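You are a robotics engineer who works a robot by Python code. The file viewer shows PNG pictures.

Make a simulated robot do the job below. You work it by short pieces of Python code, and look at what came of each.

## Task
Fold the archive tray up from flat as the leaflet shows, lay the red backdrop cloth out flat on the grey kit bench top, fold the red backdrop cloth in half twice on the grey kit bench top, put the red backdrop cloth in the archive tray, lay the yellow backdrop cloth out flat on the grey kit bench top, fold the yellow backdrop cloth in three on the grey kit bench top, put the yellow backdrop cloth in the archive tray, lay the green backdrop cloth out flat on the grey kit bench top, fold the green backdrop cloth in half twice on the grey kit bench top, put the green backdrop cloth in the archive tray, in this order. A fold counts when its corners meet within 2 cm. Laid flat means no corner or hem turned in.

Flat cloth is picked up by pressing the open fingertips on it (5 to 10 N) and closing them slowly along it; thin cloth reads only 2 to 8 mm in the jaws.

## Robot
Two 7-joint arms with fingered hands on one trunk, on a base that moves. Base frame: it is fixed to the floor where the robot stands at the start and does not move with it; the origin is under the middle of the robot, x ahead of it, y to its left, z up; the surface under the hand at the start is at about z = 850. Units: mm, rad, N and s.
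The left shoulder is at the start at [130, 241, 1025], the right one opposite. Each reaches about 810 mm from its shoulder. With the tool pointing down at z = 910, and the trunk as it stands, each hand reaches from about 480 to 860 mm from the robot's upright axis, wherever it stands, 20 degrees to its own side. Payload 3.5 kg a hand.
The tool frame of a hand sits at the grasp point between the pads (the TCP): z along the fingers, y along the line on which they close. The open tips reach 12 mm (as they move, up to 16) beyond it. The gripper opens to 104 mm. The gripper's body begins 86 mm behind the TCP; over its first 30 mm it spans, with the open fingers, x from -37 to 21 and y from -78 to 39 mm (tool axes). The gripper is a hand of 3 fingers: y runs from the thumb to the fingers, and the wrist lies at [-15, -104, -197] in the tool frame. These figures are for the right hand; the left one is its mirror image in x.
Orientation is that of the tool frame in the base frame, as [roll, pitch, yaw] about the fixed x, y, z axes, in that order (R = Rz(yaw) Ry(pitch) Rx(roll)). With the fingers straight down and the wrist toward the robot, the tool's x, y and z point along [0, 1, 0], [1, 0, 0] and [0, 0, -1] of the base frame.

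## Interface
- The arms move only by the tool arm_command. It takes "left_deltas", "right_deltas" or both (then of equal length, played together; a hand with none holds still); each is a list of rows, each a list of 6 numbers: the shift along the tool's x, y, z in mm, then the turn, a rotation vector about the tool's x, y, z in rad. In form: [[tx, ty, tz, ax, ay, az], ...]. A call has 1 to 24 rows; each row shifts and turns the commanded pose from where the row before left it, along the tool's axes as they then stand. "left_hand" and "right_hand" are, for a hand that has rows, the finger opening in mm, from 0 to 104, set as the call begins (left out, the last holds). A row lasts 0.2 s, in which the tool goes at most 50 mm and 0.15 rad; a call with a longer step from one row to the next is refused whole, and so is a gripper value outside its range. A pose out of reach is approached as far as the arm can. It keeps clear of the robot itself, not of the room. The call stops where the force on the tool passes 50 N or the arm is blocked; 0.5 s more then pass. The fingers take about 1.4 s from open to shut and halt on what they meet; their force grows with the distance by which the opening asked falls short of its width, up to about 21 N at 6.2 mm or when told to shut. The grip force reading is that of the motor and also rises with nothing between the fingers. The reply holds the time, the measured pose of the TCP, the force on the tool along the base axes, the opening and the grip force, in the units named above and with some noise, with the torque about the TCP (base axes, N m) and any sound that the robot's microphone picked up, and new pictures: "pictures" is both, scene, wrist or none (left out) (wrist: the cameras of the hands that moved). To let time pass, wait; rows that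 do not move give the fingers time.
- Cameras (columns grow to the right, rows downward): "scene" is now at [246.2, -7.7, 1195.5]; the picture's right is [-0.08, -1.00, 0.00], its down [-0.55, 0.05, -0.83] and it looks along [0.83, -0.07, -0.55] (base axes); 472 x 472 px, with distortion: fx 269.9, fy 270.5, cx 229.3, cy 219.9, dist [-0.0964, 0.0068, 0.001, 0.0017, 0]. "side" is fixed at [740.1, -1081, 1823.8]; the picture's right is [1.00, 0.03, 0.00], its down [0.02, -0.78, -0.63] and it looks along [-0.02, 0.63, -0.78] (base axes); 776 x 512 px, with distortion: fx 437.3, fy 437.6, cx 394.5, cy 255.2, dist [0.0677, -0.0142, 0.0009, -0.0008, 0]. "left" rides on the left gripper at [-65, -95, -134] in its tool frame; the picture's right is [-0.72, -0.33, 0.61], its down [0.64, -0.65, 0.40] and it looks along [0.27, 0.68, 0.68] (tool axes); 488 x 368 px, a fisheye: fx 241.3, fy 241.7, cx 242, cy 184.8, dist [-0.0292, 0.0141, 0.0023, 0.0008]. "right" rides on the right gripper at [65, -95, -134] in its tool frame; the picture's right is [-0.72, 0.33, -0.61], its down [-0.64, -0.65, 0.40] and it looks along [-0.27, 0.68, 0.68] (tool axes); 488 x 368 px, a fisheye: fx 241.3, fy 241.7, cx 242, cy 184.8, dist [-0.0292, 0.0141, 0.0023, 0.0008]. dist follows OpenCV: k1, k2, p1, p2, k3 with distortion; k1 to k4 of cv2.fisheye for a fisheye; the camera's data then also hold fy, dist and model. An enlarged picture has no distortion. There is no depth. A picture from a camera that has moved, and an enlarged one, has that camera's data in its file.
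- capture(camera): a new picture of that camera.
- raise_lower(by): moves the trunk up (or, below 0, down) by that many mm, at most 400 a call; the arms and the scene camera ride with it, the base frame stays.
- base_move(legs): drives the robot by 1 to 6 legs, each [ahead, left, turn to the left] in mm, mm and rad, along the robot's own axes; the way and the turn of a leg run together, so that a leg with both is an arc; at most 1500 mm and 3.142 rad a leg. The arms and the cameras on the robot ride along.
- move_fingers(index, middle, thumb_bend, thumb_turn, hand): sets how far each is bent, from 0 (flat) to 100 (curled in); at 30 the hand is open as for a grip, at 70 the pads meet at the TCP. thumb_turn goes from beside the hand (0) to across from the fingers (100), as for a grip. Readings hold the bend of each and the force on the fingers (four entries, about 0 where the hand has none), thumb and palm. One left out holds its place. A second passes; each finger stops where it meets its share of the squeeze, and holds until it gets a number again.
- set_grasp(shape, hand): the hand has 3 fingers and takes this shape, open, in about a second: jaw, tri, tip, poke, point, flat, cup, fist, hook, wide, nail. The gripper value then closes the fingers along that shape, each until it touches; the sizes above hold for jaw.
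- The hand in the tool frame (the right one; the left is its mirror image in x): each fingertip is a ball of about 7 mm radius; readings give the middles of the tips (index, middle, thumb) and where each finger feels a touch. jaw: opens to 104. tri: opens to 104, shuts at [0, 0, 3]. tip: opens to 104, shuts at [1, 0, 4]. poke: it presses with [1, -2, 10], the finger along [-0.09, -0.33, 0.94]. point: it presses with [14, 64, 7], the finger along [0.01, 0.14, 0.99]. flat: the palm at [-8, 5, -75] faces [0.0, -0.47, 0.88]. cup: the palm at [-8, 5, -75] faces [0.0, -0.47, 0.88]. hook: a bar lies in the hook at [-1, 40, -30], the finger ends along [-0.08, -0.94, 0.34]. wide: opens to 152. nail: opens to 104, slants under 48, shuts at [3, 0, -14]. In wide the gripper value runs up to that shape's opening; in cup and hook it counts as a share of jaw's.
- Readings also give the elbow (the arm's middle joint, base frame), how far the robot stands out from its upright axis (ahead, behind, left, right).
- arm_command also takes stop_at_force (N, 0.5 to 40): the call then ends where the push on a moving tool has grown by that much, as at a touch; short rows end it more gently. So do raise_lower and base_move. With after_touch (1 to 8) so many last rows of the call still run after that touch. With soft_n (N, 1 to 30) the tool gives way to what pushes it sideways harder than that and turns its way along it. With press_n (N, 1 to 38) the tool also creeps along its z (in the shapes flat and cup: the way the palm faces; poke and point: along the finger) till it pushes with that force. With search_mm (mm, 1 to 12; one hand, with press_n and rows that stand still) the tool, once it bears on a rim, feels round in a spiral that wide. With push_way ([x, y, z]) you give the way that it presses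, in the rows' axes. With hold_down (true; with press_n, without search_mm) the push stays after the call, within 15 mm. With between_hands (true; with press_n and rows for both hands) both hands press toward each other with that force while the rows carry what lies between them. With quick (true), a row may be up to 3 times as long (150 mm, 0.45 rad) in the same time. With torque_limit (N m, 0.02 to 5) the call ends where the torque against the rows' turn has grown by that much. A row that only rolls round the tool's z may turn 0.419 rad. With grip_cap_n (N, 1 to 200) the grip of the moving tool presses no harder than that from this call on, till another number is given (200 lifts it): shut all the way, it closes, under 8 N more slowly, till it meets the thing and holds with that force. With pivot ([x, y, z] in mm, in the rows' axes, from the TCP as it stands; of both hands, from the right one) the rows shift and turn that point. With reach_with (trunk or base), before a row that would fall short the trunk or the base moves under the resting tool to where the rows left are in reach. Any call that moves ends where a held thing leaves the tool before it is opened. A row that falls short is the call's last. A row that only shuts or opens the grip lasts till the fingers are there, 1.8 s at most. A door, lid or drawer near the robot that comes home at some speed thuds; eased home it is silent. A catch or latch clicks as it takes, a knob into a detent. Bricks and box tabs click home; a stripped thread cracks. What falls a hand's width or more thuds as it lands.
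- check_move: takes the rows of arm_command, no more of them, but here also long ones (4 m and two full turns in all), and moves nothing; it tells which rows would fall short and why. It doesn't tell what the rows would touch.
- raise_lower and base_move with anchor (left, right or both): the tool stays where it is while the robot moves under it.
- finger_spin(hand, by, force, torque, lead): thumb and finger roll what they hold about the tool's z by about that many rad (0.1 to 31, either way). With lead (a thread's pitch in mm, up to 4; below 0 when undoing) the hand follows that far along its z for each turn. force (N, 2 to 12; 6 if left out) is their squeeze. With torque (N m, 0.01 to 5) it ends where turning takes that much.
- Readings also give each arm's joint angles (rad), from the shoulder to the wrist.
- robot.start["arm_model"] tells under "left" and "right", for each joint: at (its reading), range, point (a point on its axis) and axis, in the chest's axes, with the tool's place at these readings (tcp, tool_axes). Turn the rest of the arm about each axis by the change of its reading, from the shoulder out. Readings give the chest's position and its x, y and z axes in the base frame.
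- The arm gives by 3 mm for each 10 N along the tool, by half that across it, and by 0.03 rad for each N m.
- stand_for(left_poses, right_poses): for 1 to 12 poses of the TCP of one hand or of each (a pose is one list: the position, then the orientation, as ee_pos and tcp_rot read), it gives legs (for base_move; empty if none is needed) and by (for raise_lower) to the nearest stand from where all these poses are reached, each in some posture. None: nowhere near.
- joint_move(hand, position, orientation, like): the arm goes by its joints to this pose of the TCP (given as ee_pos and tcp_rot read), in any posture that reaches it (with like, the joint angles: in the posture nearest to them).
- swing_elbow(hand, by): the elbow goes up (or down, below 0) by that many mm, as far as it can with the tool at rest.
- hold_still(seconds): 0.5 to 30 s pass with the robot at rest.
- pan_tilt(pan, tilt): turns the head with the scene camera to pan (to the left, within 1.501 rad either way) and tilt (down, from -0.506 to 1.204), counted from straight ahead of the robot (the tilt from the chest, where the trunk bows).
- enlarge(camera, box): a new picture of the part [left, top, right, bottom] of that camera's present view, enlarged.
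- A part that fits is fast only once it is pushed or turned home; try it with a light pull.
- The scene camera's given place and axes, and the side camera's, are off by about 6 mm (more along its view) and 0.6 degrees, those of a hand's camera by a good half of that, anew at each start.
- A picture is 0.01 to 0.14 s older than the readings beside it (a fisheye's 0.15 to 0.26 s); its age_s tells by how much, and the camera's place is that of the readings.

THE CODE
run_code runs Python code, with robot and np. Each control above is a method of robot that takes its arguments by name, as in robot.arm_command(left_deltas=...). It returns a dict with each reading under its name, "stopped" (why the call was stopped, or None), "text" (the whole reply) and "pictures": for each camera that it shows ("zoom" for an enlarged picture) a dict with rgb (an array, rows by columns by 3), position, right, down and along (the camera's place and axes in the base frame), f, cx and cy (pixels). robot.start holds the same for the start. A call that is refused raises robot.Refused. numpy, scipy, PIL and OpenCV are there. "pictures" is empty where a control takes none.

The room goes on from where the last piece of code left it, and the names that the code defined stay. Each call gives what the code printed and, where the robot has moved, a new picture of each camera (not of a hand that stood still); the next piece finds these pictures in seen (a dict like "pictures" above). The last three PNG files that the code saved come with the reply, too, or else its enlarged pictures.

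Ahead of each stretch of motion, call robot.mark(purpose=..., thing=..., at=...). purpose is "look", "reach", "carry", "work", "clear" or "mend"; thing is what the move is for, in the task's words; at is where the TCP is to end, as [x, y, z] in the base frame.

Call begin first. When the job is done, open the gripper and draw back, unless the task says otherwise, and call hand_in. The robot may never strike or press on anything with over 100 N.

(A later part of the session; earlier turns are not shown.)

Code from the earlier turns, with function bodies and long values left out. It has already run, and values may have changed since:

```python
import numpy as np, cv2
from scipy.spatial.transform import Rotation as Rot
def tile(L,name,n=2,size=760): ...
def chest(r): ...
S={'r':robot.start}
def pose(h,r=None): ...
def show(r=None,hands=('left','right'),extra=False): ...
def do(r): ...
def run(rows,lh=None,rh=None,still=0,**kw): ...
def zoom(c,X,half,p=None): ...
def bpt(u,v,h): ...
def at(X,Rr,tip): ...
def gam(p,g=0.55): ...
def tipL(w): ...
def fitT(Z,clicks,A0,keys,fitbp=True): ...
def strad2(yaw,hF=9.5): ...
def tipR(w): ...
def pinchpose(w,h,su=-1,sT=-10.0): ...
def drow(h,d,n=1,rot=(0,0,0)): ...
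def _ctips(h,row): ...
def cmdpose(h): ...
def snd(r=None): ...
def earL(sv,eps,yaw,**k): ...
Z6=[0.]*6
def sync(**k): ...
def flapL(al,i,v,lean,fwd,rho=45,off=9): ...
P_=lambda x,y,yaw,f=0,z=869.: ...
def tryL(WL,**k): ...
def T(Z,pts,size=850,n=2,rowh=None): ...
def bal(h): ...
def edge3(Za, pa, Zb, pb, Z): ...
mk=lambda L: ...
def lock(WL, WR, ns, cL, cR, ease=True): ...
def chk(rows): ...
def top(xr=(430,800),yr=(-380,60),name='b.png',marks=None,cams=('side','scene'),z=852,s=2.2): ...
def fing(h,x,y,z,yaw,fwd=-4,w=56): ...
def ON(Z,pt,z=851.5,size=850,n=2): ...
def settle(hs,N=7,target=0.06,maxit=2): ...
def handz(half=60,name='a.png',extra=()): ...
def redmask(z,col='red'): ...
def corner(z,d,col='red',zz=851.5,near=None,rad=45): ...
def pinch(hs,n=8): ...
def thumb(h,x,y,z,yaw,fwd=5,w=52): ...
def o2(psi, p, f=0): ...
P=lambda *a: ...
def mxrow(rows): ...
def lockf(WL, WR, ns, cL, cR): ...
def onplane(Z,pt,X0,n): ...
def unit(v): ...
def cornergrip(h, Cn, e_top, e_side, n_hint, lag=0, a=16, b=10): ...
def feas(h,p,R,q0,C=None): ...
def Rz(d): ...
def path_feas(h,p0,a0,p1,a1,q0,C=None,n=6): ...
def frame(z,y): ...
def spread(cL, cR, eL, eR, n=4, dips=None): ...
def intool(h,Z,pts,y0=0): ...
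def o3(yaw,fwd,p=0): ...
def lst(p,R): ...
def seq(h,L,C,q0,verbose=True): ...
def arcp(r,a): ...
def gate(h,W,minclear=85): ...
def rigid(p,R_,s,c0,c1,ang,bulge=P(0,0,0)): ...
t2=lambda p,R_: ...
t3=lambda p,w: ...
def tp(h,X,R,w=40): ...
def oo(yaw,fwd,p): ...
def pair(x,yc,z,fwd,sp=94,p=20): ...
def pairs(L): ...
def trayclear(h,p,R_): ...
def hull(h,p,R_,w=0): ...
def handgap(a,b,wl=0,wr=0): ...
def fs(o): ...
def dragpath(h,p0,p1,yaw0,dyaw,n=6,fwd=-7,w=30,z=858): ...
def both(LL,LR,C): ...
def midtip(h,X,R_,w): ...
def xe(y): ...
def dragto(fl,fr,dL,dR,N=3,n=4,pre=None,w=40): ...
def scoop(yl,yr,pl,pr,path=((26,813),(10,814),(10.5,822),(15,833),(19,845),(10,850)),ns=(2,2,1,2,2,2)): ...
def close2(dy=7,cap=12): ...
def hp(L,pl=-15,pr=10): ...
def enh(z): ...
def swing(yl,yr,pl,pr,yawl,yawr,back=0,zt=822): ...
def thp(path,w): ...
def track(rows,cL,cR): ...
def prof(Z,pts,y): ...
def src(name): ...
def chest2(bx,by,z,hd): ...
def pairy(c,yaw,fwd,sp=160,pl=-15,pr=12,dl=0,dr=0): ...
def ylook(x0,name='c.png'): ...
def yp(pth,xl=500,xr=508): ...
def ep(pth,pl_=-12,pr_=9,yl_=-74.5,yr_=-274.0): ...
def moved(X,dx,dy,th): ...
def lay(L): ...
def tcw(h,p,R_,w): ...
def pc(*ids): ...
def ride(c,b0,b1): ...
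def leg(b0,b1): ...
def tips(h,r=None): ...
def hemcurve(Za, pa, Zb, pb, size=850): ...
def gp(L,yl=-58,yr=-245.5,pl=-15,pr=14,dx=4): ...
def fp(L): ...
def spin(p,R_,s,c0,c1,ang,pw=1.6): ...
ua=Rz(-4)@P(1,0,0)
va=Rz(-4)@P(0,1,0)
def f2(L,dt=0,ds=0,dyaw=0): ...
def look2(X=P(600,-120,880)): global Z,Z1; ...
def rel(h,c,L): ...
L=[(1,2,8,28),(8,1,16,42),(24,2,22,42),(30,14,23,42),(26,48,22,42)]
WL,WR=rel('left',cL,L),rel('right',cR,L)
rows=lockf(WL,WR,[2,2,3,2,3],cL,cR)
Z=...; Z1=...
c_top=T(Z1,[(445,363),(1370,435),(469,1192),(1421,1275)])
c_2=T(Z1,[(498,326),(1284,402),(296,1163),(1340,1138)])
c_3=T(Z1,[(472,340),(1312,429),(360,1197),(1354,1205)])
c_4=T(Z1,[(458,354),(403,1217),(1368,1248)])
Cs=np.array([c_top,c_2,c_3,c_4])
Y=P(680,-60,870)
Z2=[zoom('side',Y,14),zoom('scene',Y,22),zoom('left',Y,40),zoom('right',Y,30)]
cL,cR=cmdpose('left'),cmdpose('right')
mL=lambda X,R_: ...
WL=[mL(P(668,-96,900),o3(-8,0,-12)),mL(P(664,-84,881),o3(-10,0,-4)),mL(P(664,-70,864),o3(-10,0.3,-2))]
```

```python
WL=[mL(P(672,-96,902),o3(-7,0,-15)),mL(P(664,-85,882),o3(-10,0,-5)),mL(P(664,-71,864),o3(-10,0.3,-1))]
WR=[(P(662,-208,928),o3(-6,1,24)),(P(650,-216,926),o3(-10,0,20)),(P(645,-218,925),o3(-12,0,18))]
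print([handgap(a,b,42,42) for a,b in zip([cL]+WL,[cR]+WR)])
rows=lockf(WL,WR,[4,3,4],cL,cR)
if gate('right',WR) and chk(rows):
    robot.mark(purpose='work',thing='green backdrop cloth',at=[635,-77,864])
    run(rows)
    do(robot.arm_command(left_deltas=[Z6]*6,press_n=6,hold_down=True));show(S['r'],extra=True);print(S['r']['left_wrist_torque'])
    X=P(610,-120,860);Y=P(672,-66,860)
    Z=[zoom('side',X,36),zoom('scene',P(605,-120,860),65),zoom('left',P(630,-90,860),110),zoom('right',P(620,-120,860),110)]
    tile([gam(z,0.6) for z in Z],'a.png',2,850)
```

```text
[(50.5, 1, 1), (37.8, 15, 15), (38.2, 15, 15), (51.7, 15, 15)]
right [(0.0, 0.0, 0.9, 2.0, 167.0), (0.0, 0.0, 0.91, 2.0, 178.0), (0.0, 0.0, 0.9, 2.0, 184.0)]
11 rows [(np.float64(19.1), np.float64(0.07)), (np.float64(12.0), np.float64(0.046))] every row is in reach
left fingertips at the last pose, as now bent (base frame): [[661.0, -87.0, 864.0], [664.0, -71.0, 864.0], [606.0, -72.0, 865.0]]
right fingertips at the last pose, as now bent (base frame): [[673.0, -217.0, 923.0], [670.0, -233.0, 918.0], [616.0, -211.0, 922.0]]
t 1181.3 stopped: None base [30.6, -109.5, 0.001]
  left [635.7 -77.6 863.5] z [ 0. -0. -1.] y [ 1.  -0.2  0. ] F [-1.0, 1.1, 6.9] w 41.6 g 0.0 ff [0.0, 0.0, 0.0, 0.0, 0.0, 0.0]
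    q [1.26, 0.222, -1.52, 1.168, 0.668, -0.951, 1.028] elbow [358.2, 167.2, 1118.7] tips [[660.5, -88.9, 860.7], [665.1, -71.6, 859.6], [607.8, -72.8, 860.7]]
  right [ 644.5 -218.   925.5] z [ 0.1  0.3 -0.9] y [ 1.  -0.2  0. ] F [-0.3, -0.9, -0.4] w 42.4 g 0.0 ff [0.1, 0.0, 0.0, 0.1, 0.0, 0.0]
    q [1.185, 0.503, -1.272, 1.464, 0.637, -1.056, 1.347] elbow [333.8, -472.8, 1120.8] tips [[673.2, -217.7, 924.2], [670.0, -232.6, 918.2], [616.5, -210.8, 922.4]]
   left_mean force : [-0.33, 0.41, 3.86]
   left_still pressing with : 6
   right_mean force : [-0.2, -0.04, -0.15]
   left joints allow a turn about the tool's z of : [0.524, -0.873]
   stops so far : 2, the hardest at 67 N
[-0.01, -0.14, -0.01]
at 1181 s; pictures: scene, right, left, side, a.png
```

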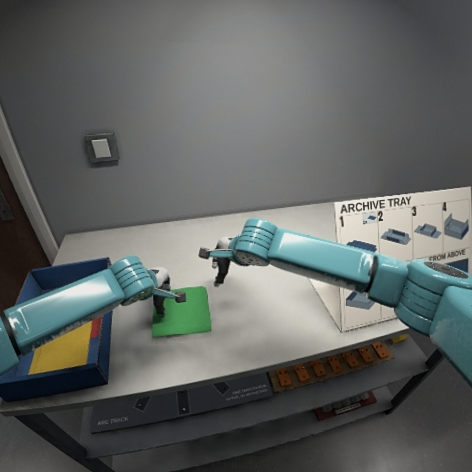

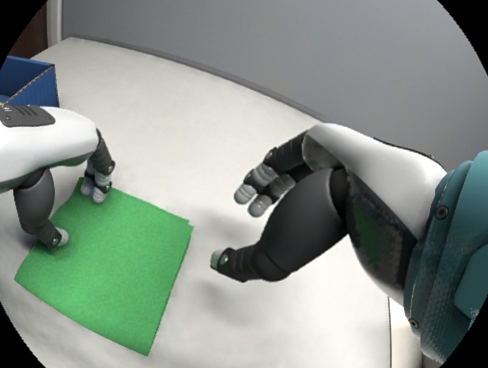

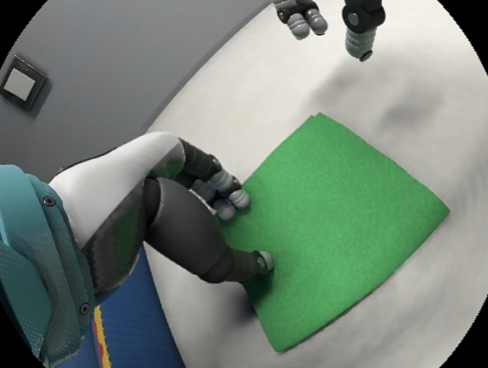

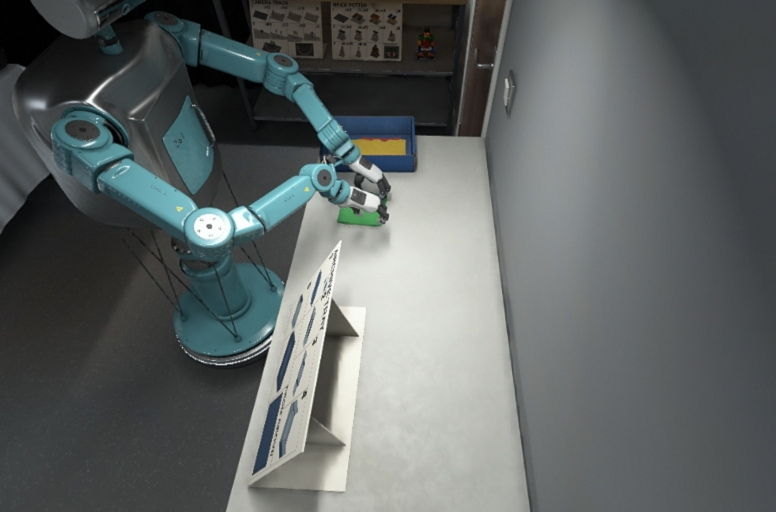

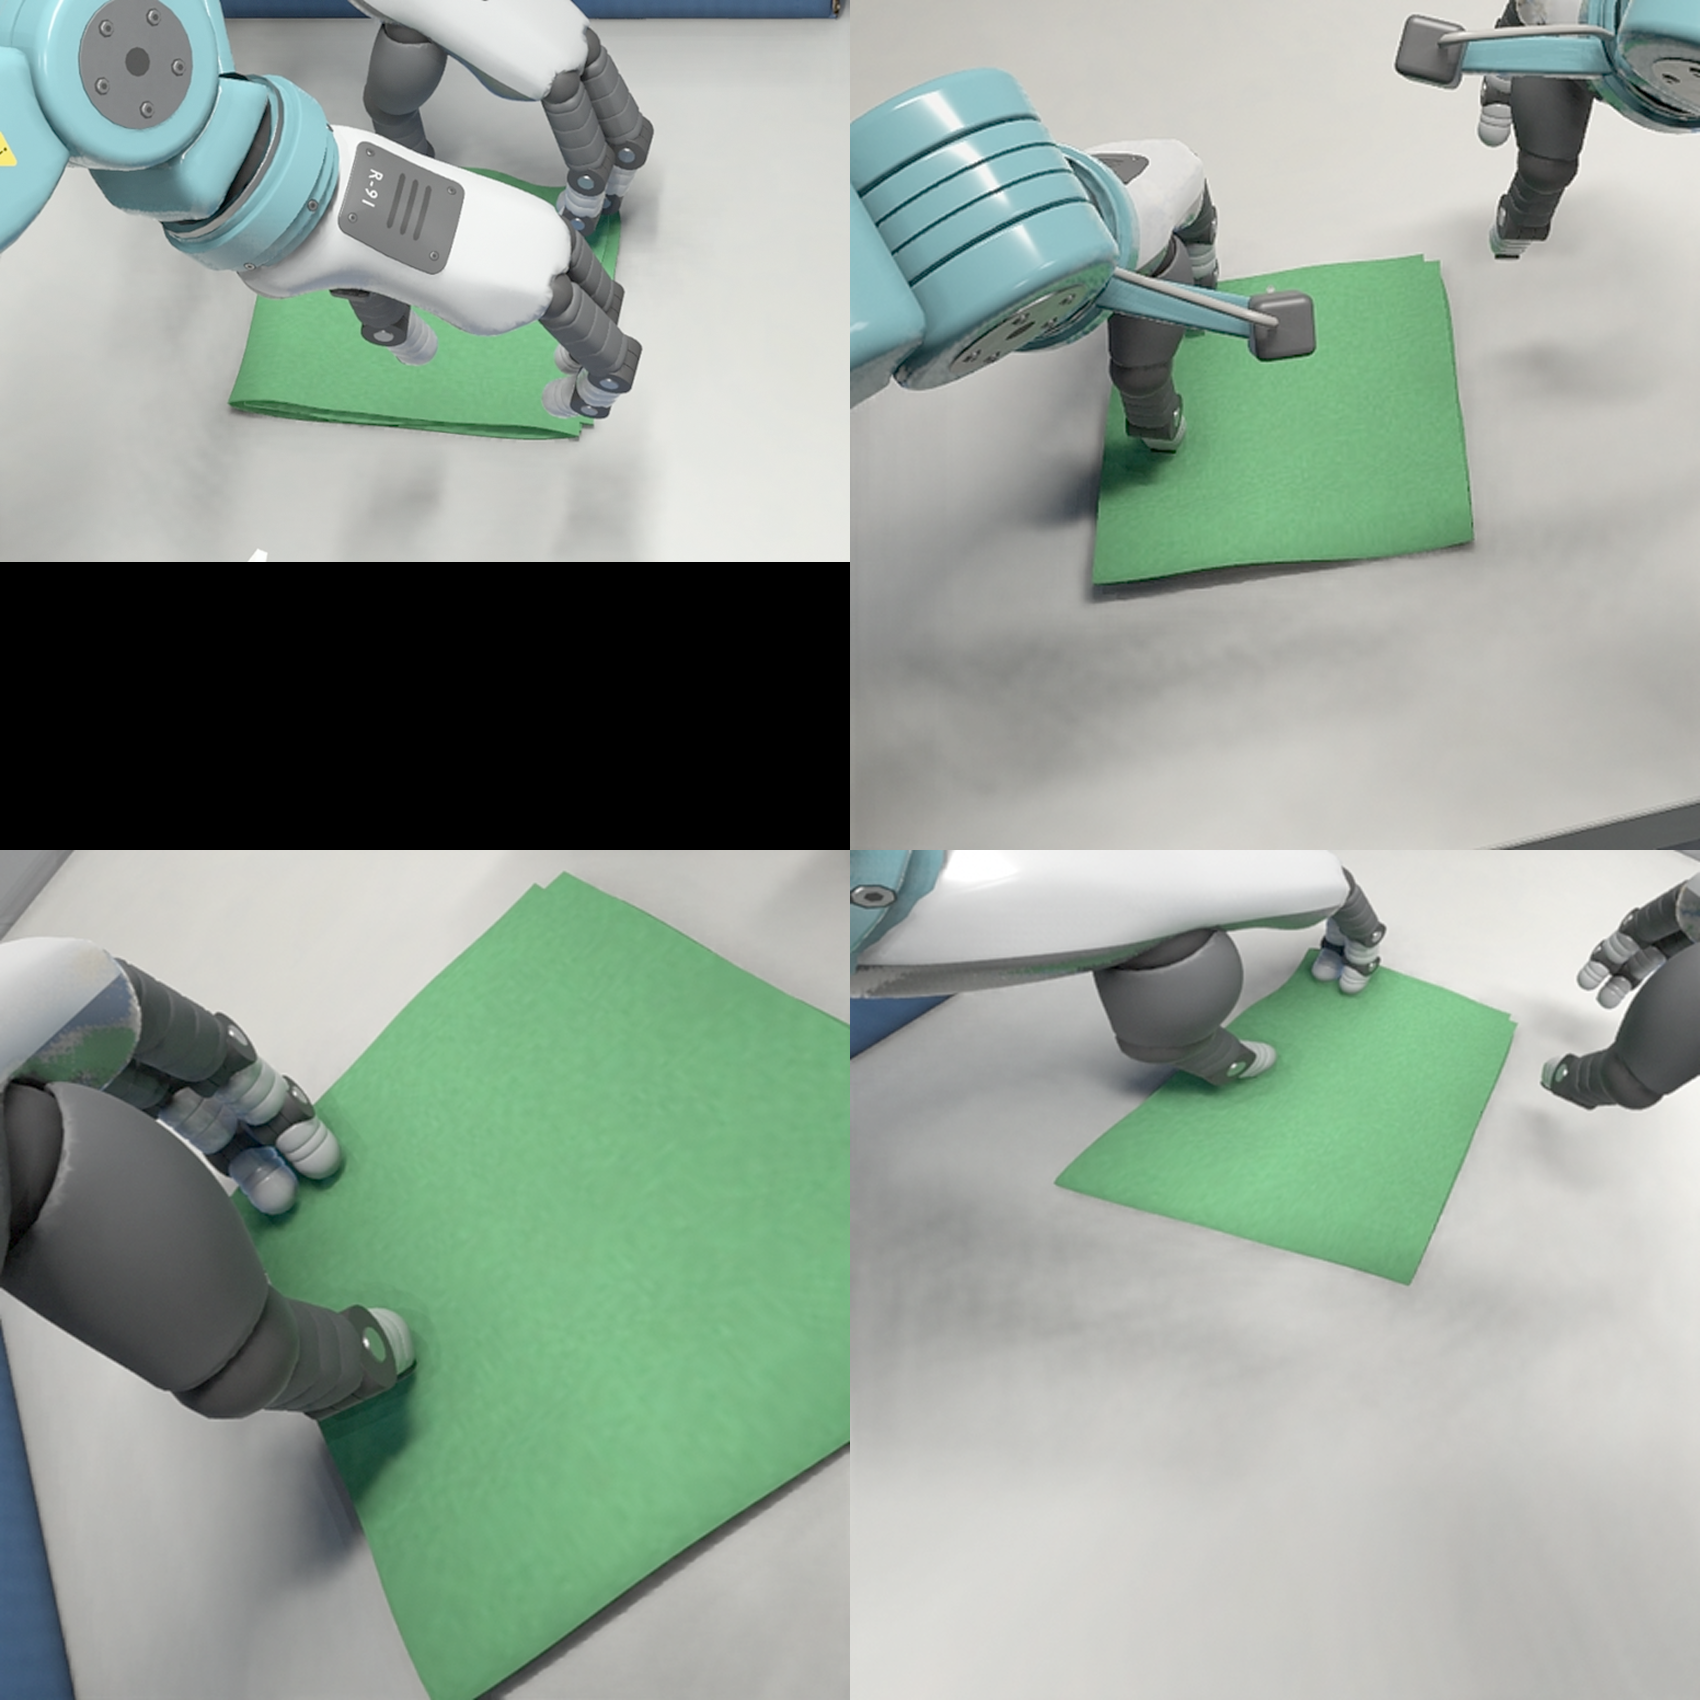

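```python
cL,cR=cmdpose('left'),cmdpose('right')
WL=[(cL[0]+P(0,0,26),cL[1]),(P(575,-55,920),o3(-6,12,-12)),(P(455,-55,915),o3(0,36,-22)),tp('left',[352,-70,860],o3(0,53,-27))]
RR1=o3(-45,0.5,0)
WR=[(cR[0]+P(-1,1,0),cR[1]),(P(636,-205,924),o3(-17,0,15)),(P(614,-160,915),o3(-33,0,7)),(P(602,-121,895),RR1)]
rows=lockf(WL,WR,[3,4,5,5],cL,cR)
def along(rows,cL,cR,wl=42,wr=70):
    st={'left':[cL[0].copy(),cL[1].copy()],'right':[cR[0].copy(),cR[1].copy()]};o=[]
    for i in range(len(rows['left'])):
        for h in st:
            r_=np.array(rows[h][i]);st[h][0]=st[h][0]+st[h][1]@r_[:3];st[h][1]=st[h][1]@Rot.from_rotvec(r_[3:]).as_matrix()
        o.append(handgap(tuple(st['left']),tuple(st['right']),wl,wr)[0])
    return o
g_=along(rows,cL,cR);print(g_)
W=[spin(P(602,-120,863),RR1,s,P(602,-120,0),P(484,-112,0),182,1.3) for s in np.linspace(0,1,10)];print([handgap(WL[-1],w,42,70)[0] for w in W])
if gate('right',WR) and chk(rows) and min(g_)>20:
    robot.mark(purpose='reach',thing='green backdrop cloth',at=[602,-121,864])
    run(rows,rh=68,still=3);show(S['r'],extra=True)
    X=P(610,-120,860)
    Z=[zoom('side',X,36),zoom('scene',P(605,-120,860),65),zoom('left',X,50),zoom('right',X,130)]
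    tile([gam(z,0.6) for z in Z],'a.png',2,850)
    Y2=P(675,-188,853);Y=P(680,-58,858)
    Z1=[zoom('side',Y2,10),zoom('scene',Y2,16),zoom('side',Y,10),zoom('right',Y,36)]
    tile([gam(z,0.55) for z in Z1],'b.png',2,850)
```

```text
[51.7, 45.1, 38.7, 37.9, 48.7, 68.0, 88.4, 94.8, 78.7, 71.5, 77.9, 94.1, 104.9, 115.9, 127.7, 143.2, 157.9]
[137.8, 125.9, 103.6, 83.9, 89.2, 106.4, 128.9, 95.9, 64.6, 39.9]
right [(0.0, 0.0, 0.9, 2.0, 185.0), (0.0, 0.0, 0.8, 6.0, 201.0), (0.0, 0.0, 0.45, 6.0, 239.0), (0.0, 0.0, 0.27, 2.0, 295.0)]
17 rows [(np.float64(26.3), np.float64(0.099)), (np.float64(11.7), np.float64(0.071))] every row is in reach
left fingertips at the last pose, as now bent (base frame): [[384.0, -77.0, 905.0], [390.0, -62.0, 900.0], [351.0, -71.0, 859.0]]
right fingertips at the last pose, as now bent (base frame): [[626.0, -137.0, 892.0], [614.0, -149.0, 892.0], [582.0, -101.0, 892.0]]
t 1185.4 stopped: None base [30.6, -109.5, 0.001]
  left [366.2 -68.5 884.4] z [ 0.7 -0.5 -0.5] y [ 0.6 -0.   0.8] F [-0.3, -0.1, -0.4] w 42.3 g 0.1 ff [0.0, 0.0, 0.1, 0.0, 0.1, 0.0]
    q [0.44, 0.67, -1.682, 1.997, -1.442, -1.244, 2.142] elbow [164.0, 294.6, 999.6] tips [[383.2, -75.5, 906.4], [389.8, -60.4, 901.5], [351.0, -69.7, 860.4]]
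  right [ 601.6 -120.7  896.5] z [ 0. -0. -1.] y [ 0.7 -0.7  0. ] F [0.1, -0.5, -0.7] w 65.4 g 0.0 ff [0.0, 0.1, 0.1, 0.1, 0.0, 0.1]
    q [1.26, -0.131, -1.419, 0.93, 0.494, -1.665, 1.829] elbow [353.3, -285.2, 1126.1] tips [[634.5, -145.1, 893.2], [622.9, -157.0, 893.6], [571.9, -90.6, 893.4]]
   left_mean force : [-0.11, -0.08, 0.05]
   right_mean force : [-0.12, -0.29, -0.34]
   left joints allow a turn about the tool's z of : [3.665, -0.524]
   right joints allow a turn about the tool's z of : [0.349, -2.443]
   stops so far : 2, the hardest at 67 N
at 1185 s; pictures: scene, right, left, side, a.png, b.png
```

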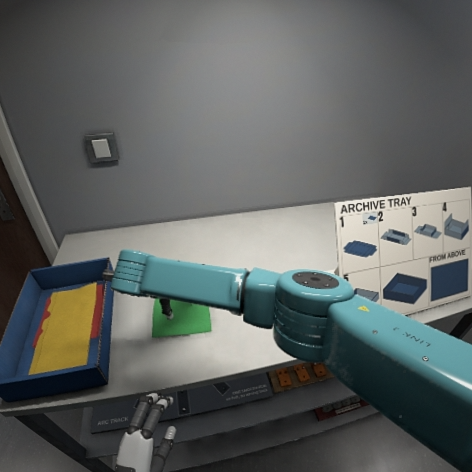

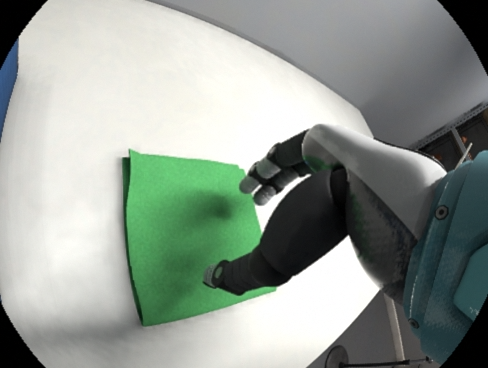

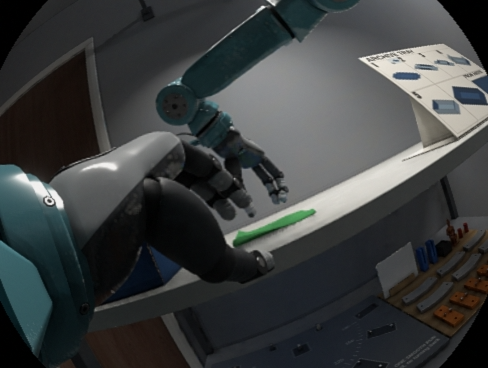

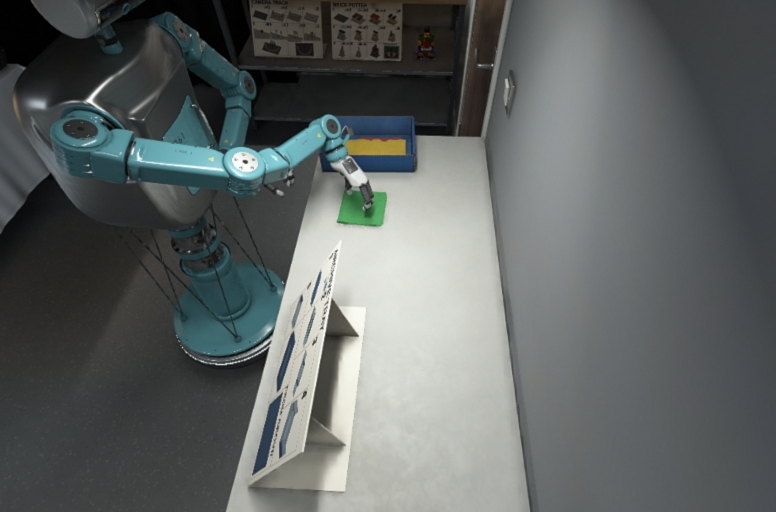

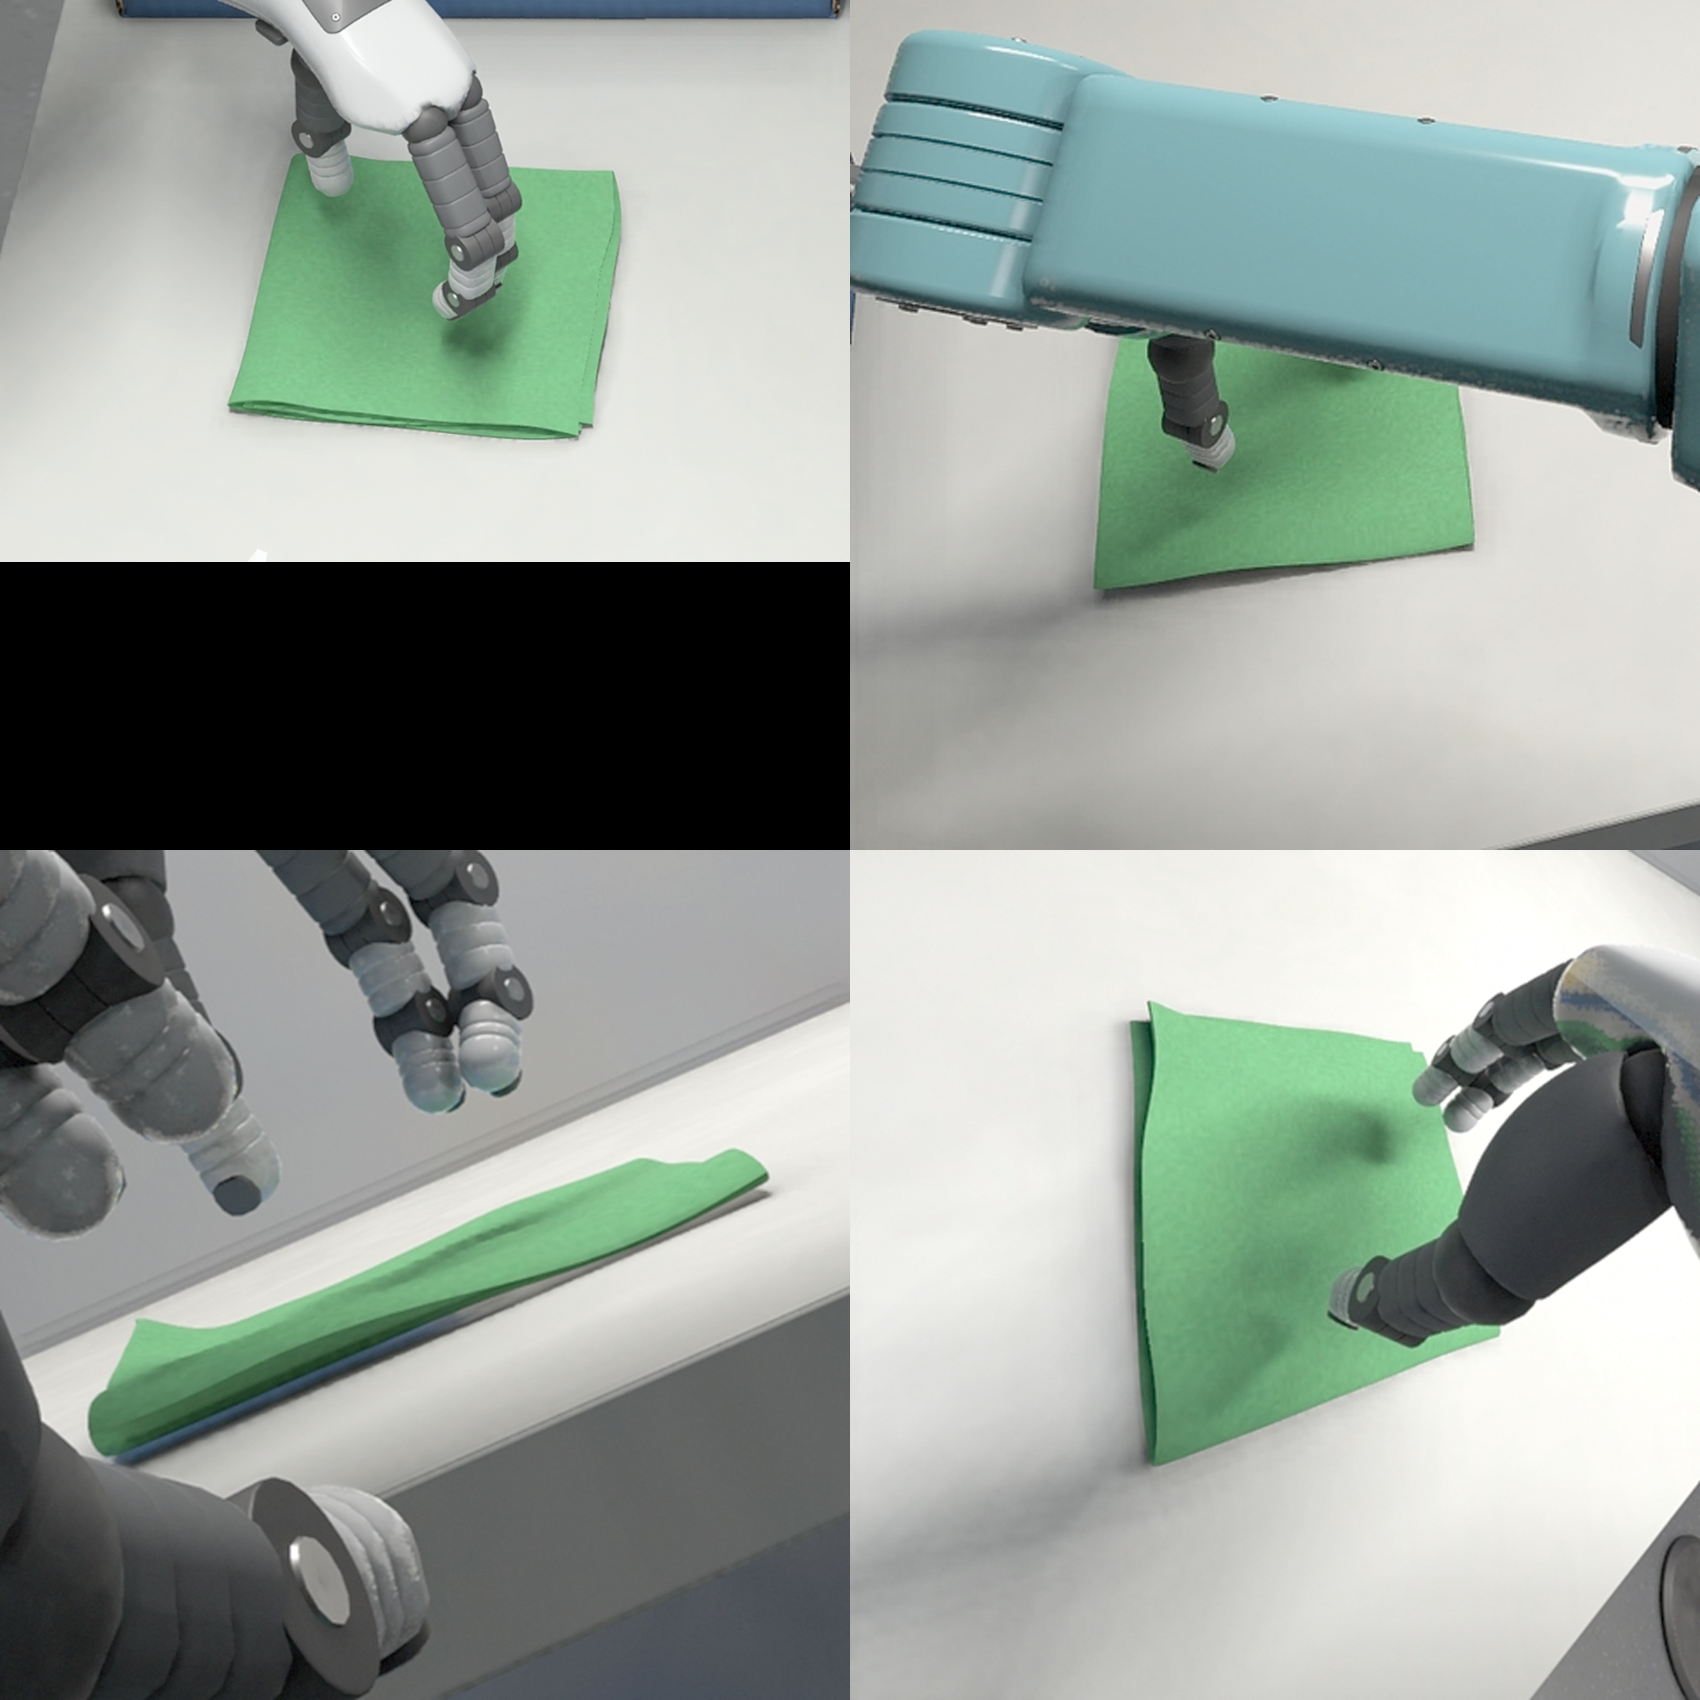

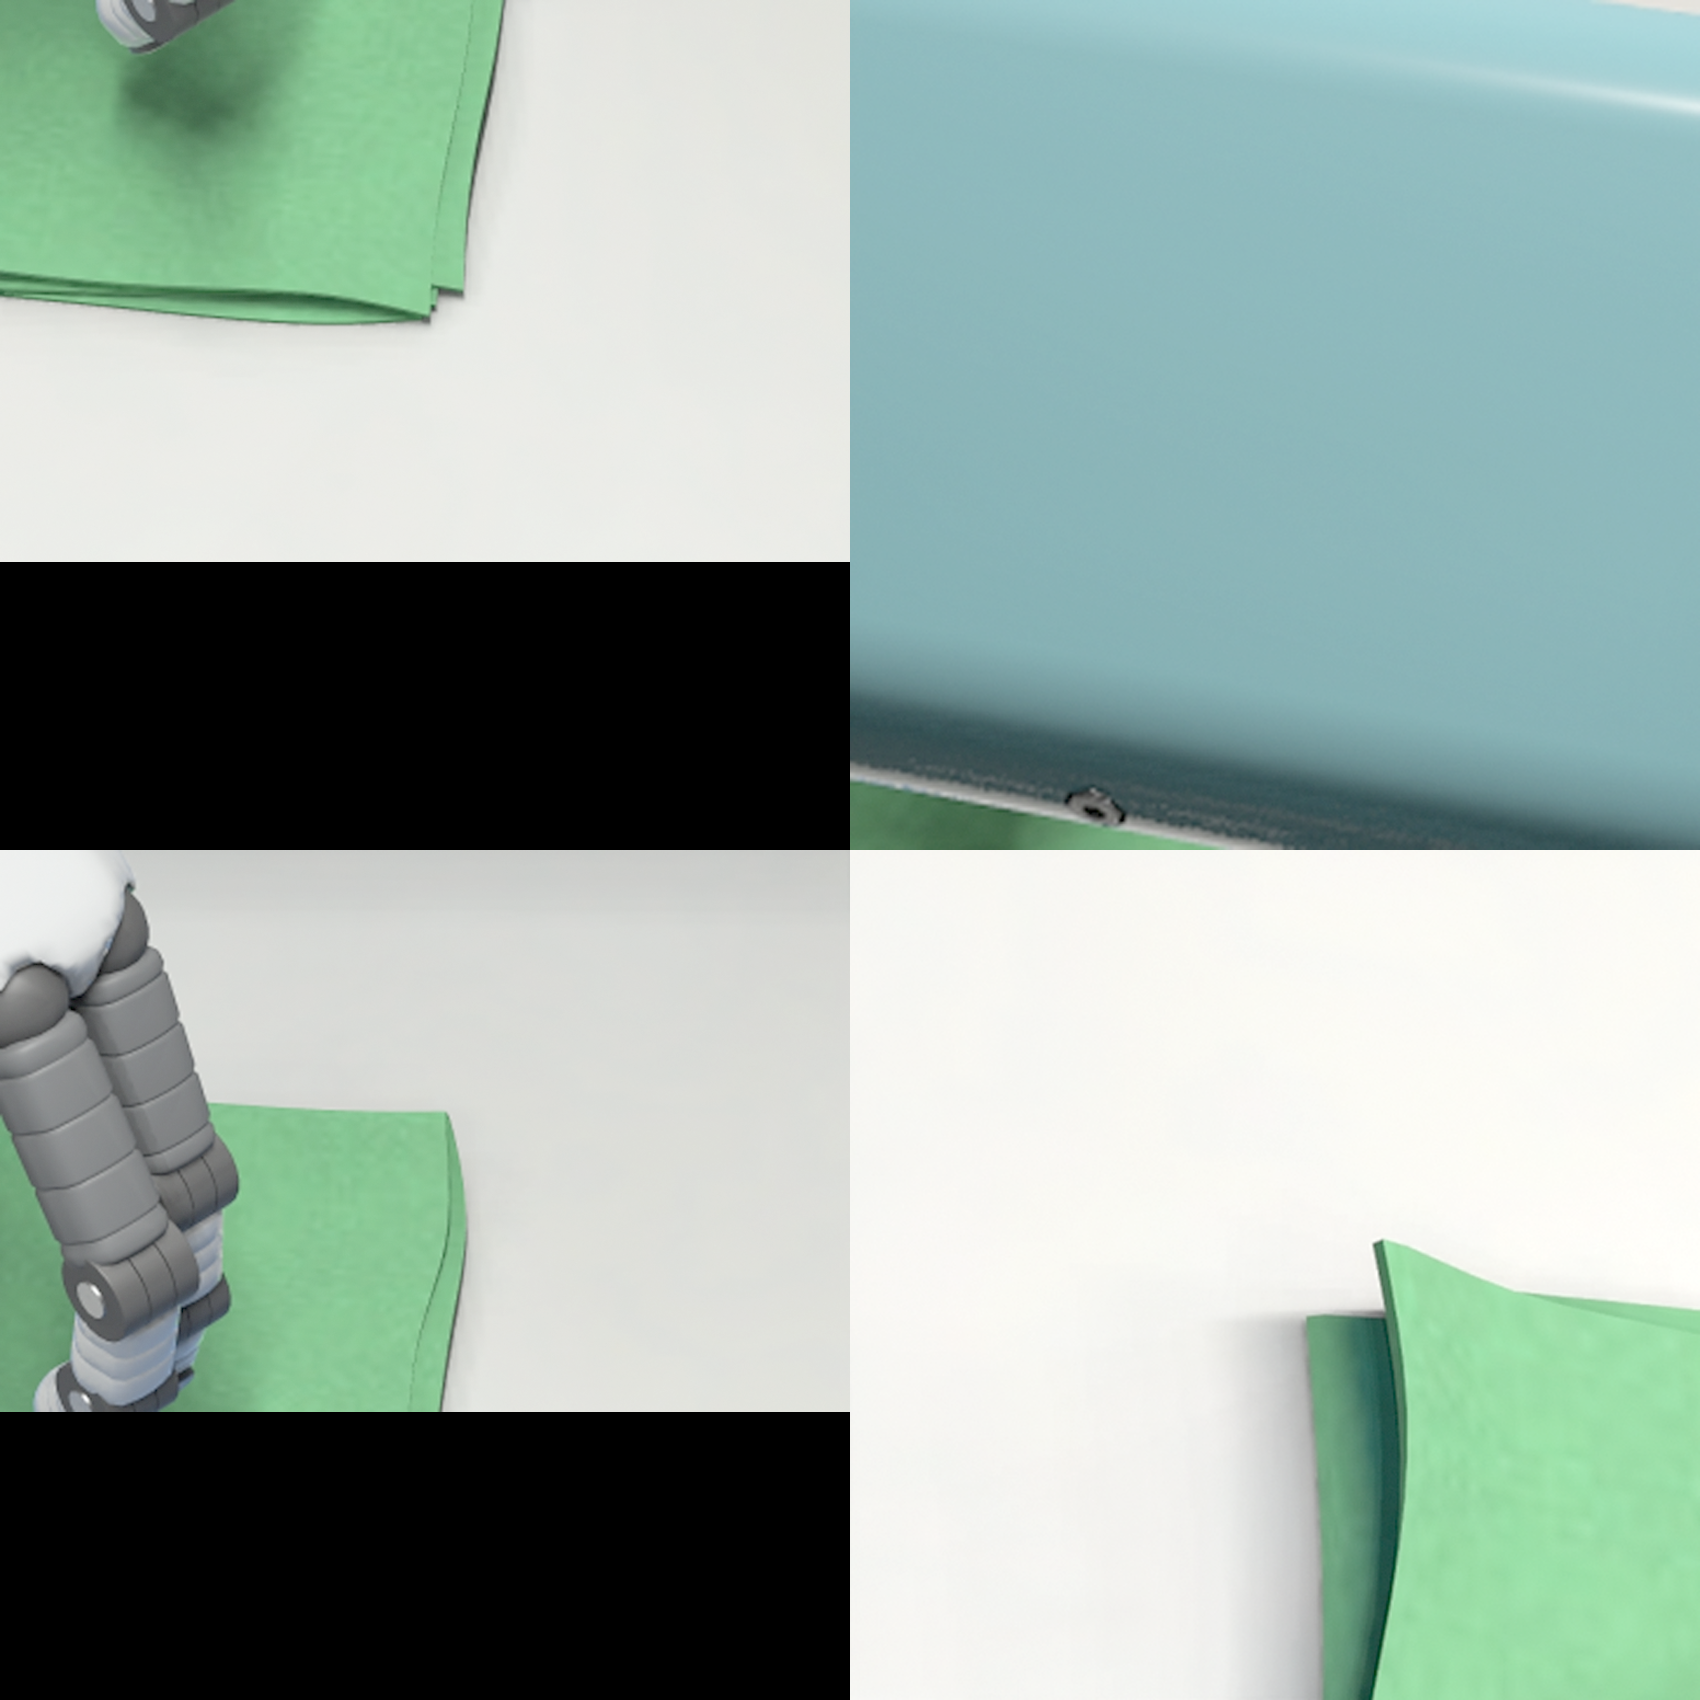

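```python
st=T(Z1,[(446,1113),(1378,1241)])
st2=T(Z,[(612,171),(137,1320),(1150,1000)])
for z in (852,855,858): 
    lo=ON(Z1,(1307,1318),z);print(np.linalg.norm(np.array(lo)-st2).round(1) if lo is not None else None)
for pt,z in (((430,316),853),((436,309),851),((463,292),852)): ON(Z1,pt,z)
ON(Z,(229,405),853);ON(Z,(1473,545),853);T(Z,[(1094,587),(90,1412),(1155,1465)])
```

```text
[682.3 -59.4 866.5] [0. 0.] [[681.4, -43.0], [692.3, -64.5]]
[682.2 -59.  866.5] [0.4 1.1 1.1] [[681.0, -42.9], [928.4, -53.8], [692.8, -65.1]]
[682.8 -57.1 852. ]
14.6
[681.  -56.2 855. ]
11.9
[679.3 -55.3 858. ]
9.7
[ 674.2 -192.3  853. ]
[ 675.  -188.9  851. ]
[ 679.5 -185.8  852. ]
[ 538.2 -179.6  853. ]
[ 536.6 -179.2  853. ]
[549.8 -45.1 861.1] [1.4 1.  1.1] [[554.8, -43.4], [666.3, -38.6], [549.1, -47.3]]
at 1185 s; pictures: none, as the robot has not moved
```

```python
cR=cmdpose('right')
pR0=P(605,-121,868);RR1=o3(-45,0.5,0)
rows=lockf(None,[(pR0,RR1)],[4],None,cR)
if chk(rows):
    run(rows)
    do(robot.arm_command(right_deltas=[Z6]*5,press_n=8,hold_down=True));show(S['r'],extra=True);print(S['r']['right_wrist_torque'])
    p_,R_=pose('right');tq=np.array(S['r']['right_wrist_torque'])@R_[:,0];print('share',tq)
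```

```text
4 rows [(np.float64(6.8), np.float64(0.0))] every row is in reach
right fingertips at the last pose, as now bent (base frame): [[638.0, -145.0, 864.0], [626.0, -157.0, 864.0], [575.0, -91.0, 865.0]]
t 1187.9 stopped: None base [30.6, -109.5, 0.001]
  left [365.8 -68.6 884.3] z [ 0.7 -0.5 -0.5] y [ 0.6 -0.   0.8] F [-0.6, -0.2, -0.2] w 42.3 g 0.1 ff [0.0, 0.0, 0.0, 0.0, 0.0, 0.0]
    q [0.44, 0.672, -1.682, 2.004, -1.44, -1.244, 2.136] elbow [166.2, 295.8, 998.3] tips [[382.9, -75.6, 906.2], [389.4, -60.5, 901.4], [350.6, -69.8, 860.3]]
  right [ 604.  -122.2  863.5] z [ 0. -0. -1.] y [ 0.7 -0.7  0. ] F [0.5, 0.0, 8.5] w 65.0 g 0.0 ff [0.0, 0.0, 0.0, 0.0, 0.0, 0.0]
    q [1.255, -0.168, -1.524, 0.815, 0.553, -1.553, 1.866] elbow [351.2, -274.0, 1122.3] tips [[636.9, -146.7, 860.3], [625.2, -158.6, 860.7], [574.5, -93.2, 860.0]]
   left_mean force : [0.08, 0.09, -0.27]
   right_mean force : [0.36, -0.56, 5.34]
   right_still pressing with : 8
   right joints allow a turn about the tool's z of : [0.175, -1.571]
   stops so far : 2, the hardest at 67 N
[-0.02, 0.07, -0.03]
share 0.035356167123831855
at 1188 s; pictures: scene, right, side
```

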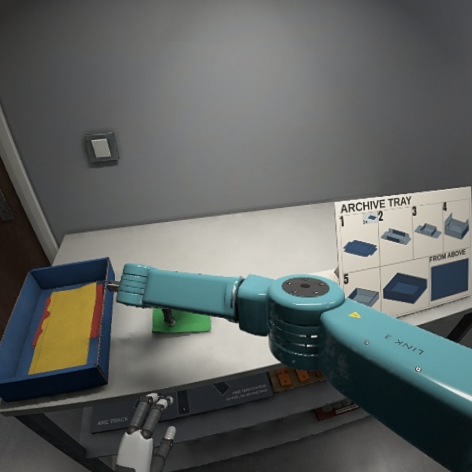

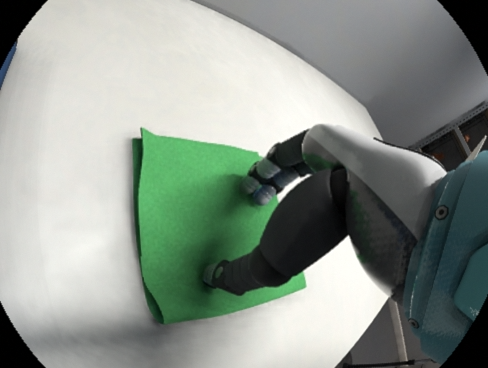

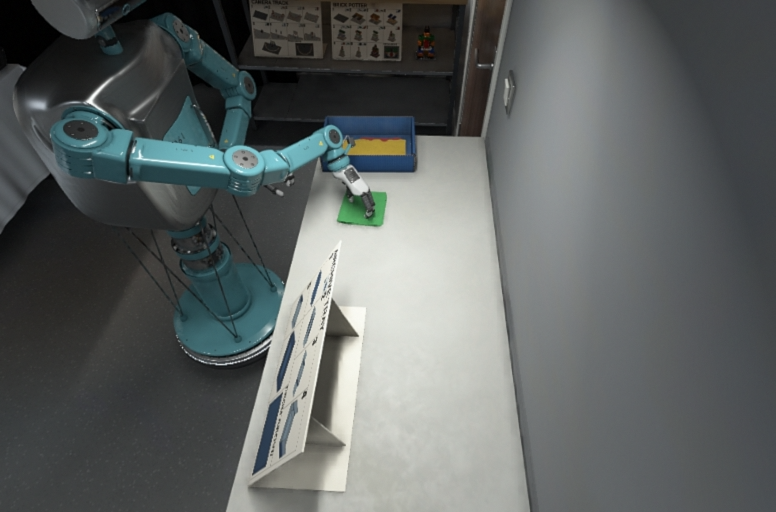

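```python
cR=cmdpose('right');pa=cR[0].copy();d0=P(pa[0],pa[1],0);d1=P(545,-118,0)
RR_=[spin(pa,RR1,s,d0,d1,120,1.0) for s in np.linspace(0,1,7)[1:]]
rows=lockf(None,RR_,[4]*6,None,(pa,RR1))
if gate('right',RR_) and chk(rows):
    robot.mark(purpose='work',thing='green backdrop cloth',at=[484,-115,863])
    run(rows,press_n=8,hold_down=True);show(S['r'],extra=True);print(np.array(S['r']['right_wrist_torque'])@pose('right')[1])
X=P(545,-118,855)
Z=[zoom('scene',X,90),zoom('side',X,45),zoom('left',X,80),zoom('right',X,150)]
tile([gam(z,0.7) for z in Z],'a.png',2,850)
ZZ=top((400,700),(-270,30),s=2.6)
```

```text
right [(0.0, 0.0, 0.43, 2.0, 261.0), (0.0, 0.0, 0.57, 2.0, 240.0), (0.0, 0.0, 0.68, 2.0, 228.0), (0.0, 0.0, 0.75, 2.0, 219.0), (0.0, 0.0, 0.77, 2.0, 209.0), (0.0, 0.0, 0.75, 2.0, 198.0)]
24 rows [(np.float64(2.5), np.float64(0.087))] every row is in reach
right fingertips at the last pose, as now bent (base frame): [[549.0, -76.0, 856.0], [566.0, -81.0, 856.0], [534.0, -157.0, 856.0]]
t 1193.3 stopped: None base [30.6, -109.5, 0.001]
  left [365.8 -68.4 884.5] z [ 0.7 -0.5 -0.5] y [ 0.6 -0.   0.8] F [0.2, 0.4, -1.0] w 42.3 g 0.1 ff [0.1, 0.0, 0.0, 0.1, 0.1, 0.0]
    q [0.44, 0.672, -1.682, 2.004, -1.44, -1.244, 2.136] elbow [166.2, 295.8, 998.3] tips [[382.9, -75.4, 906.4], [389.4, -60.3, 901.6], [350.6, -69.6, 860.5]]
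  right [ 547.8 -116.1  863.4] z [ 0.  0. -1.] y [0.3 1.  0. ] F [0.3, 1.0, 9.8] w 68.6 g 0.1 ff [0.0, 0.1, 0.0, 0.0, 0.0, 0.0]
    q [1.342, 0.351, -1.663, 1.281, 1.63, -0.681, -0.504] elbow [359.6, -424.6, 1141.6] tips [[552.8, -75.4, 860.2], [569.7, -79.7, 859.9], [537.2, -157.9, 859.9]]
   right_still pressing with : 8
   right joints allow a turn about the tool's z of : [0.175, -0.698]
   stops so far : 2, the hardest at 67 N
[ 0.2 -0.1  0.1]
at 1193 s; pictures: scene, right, side, a.png, b.png
```

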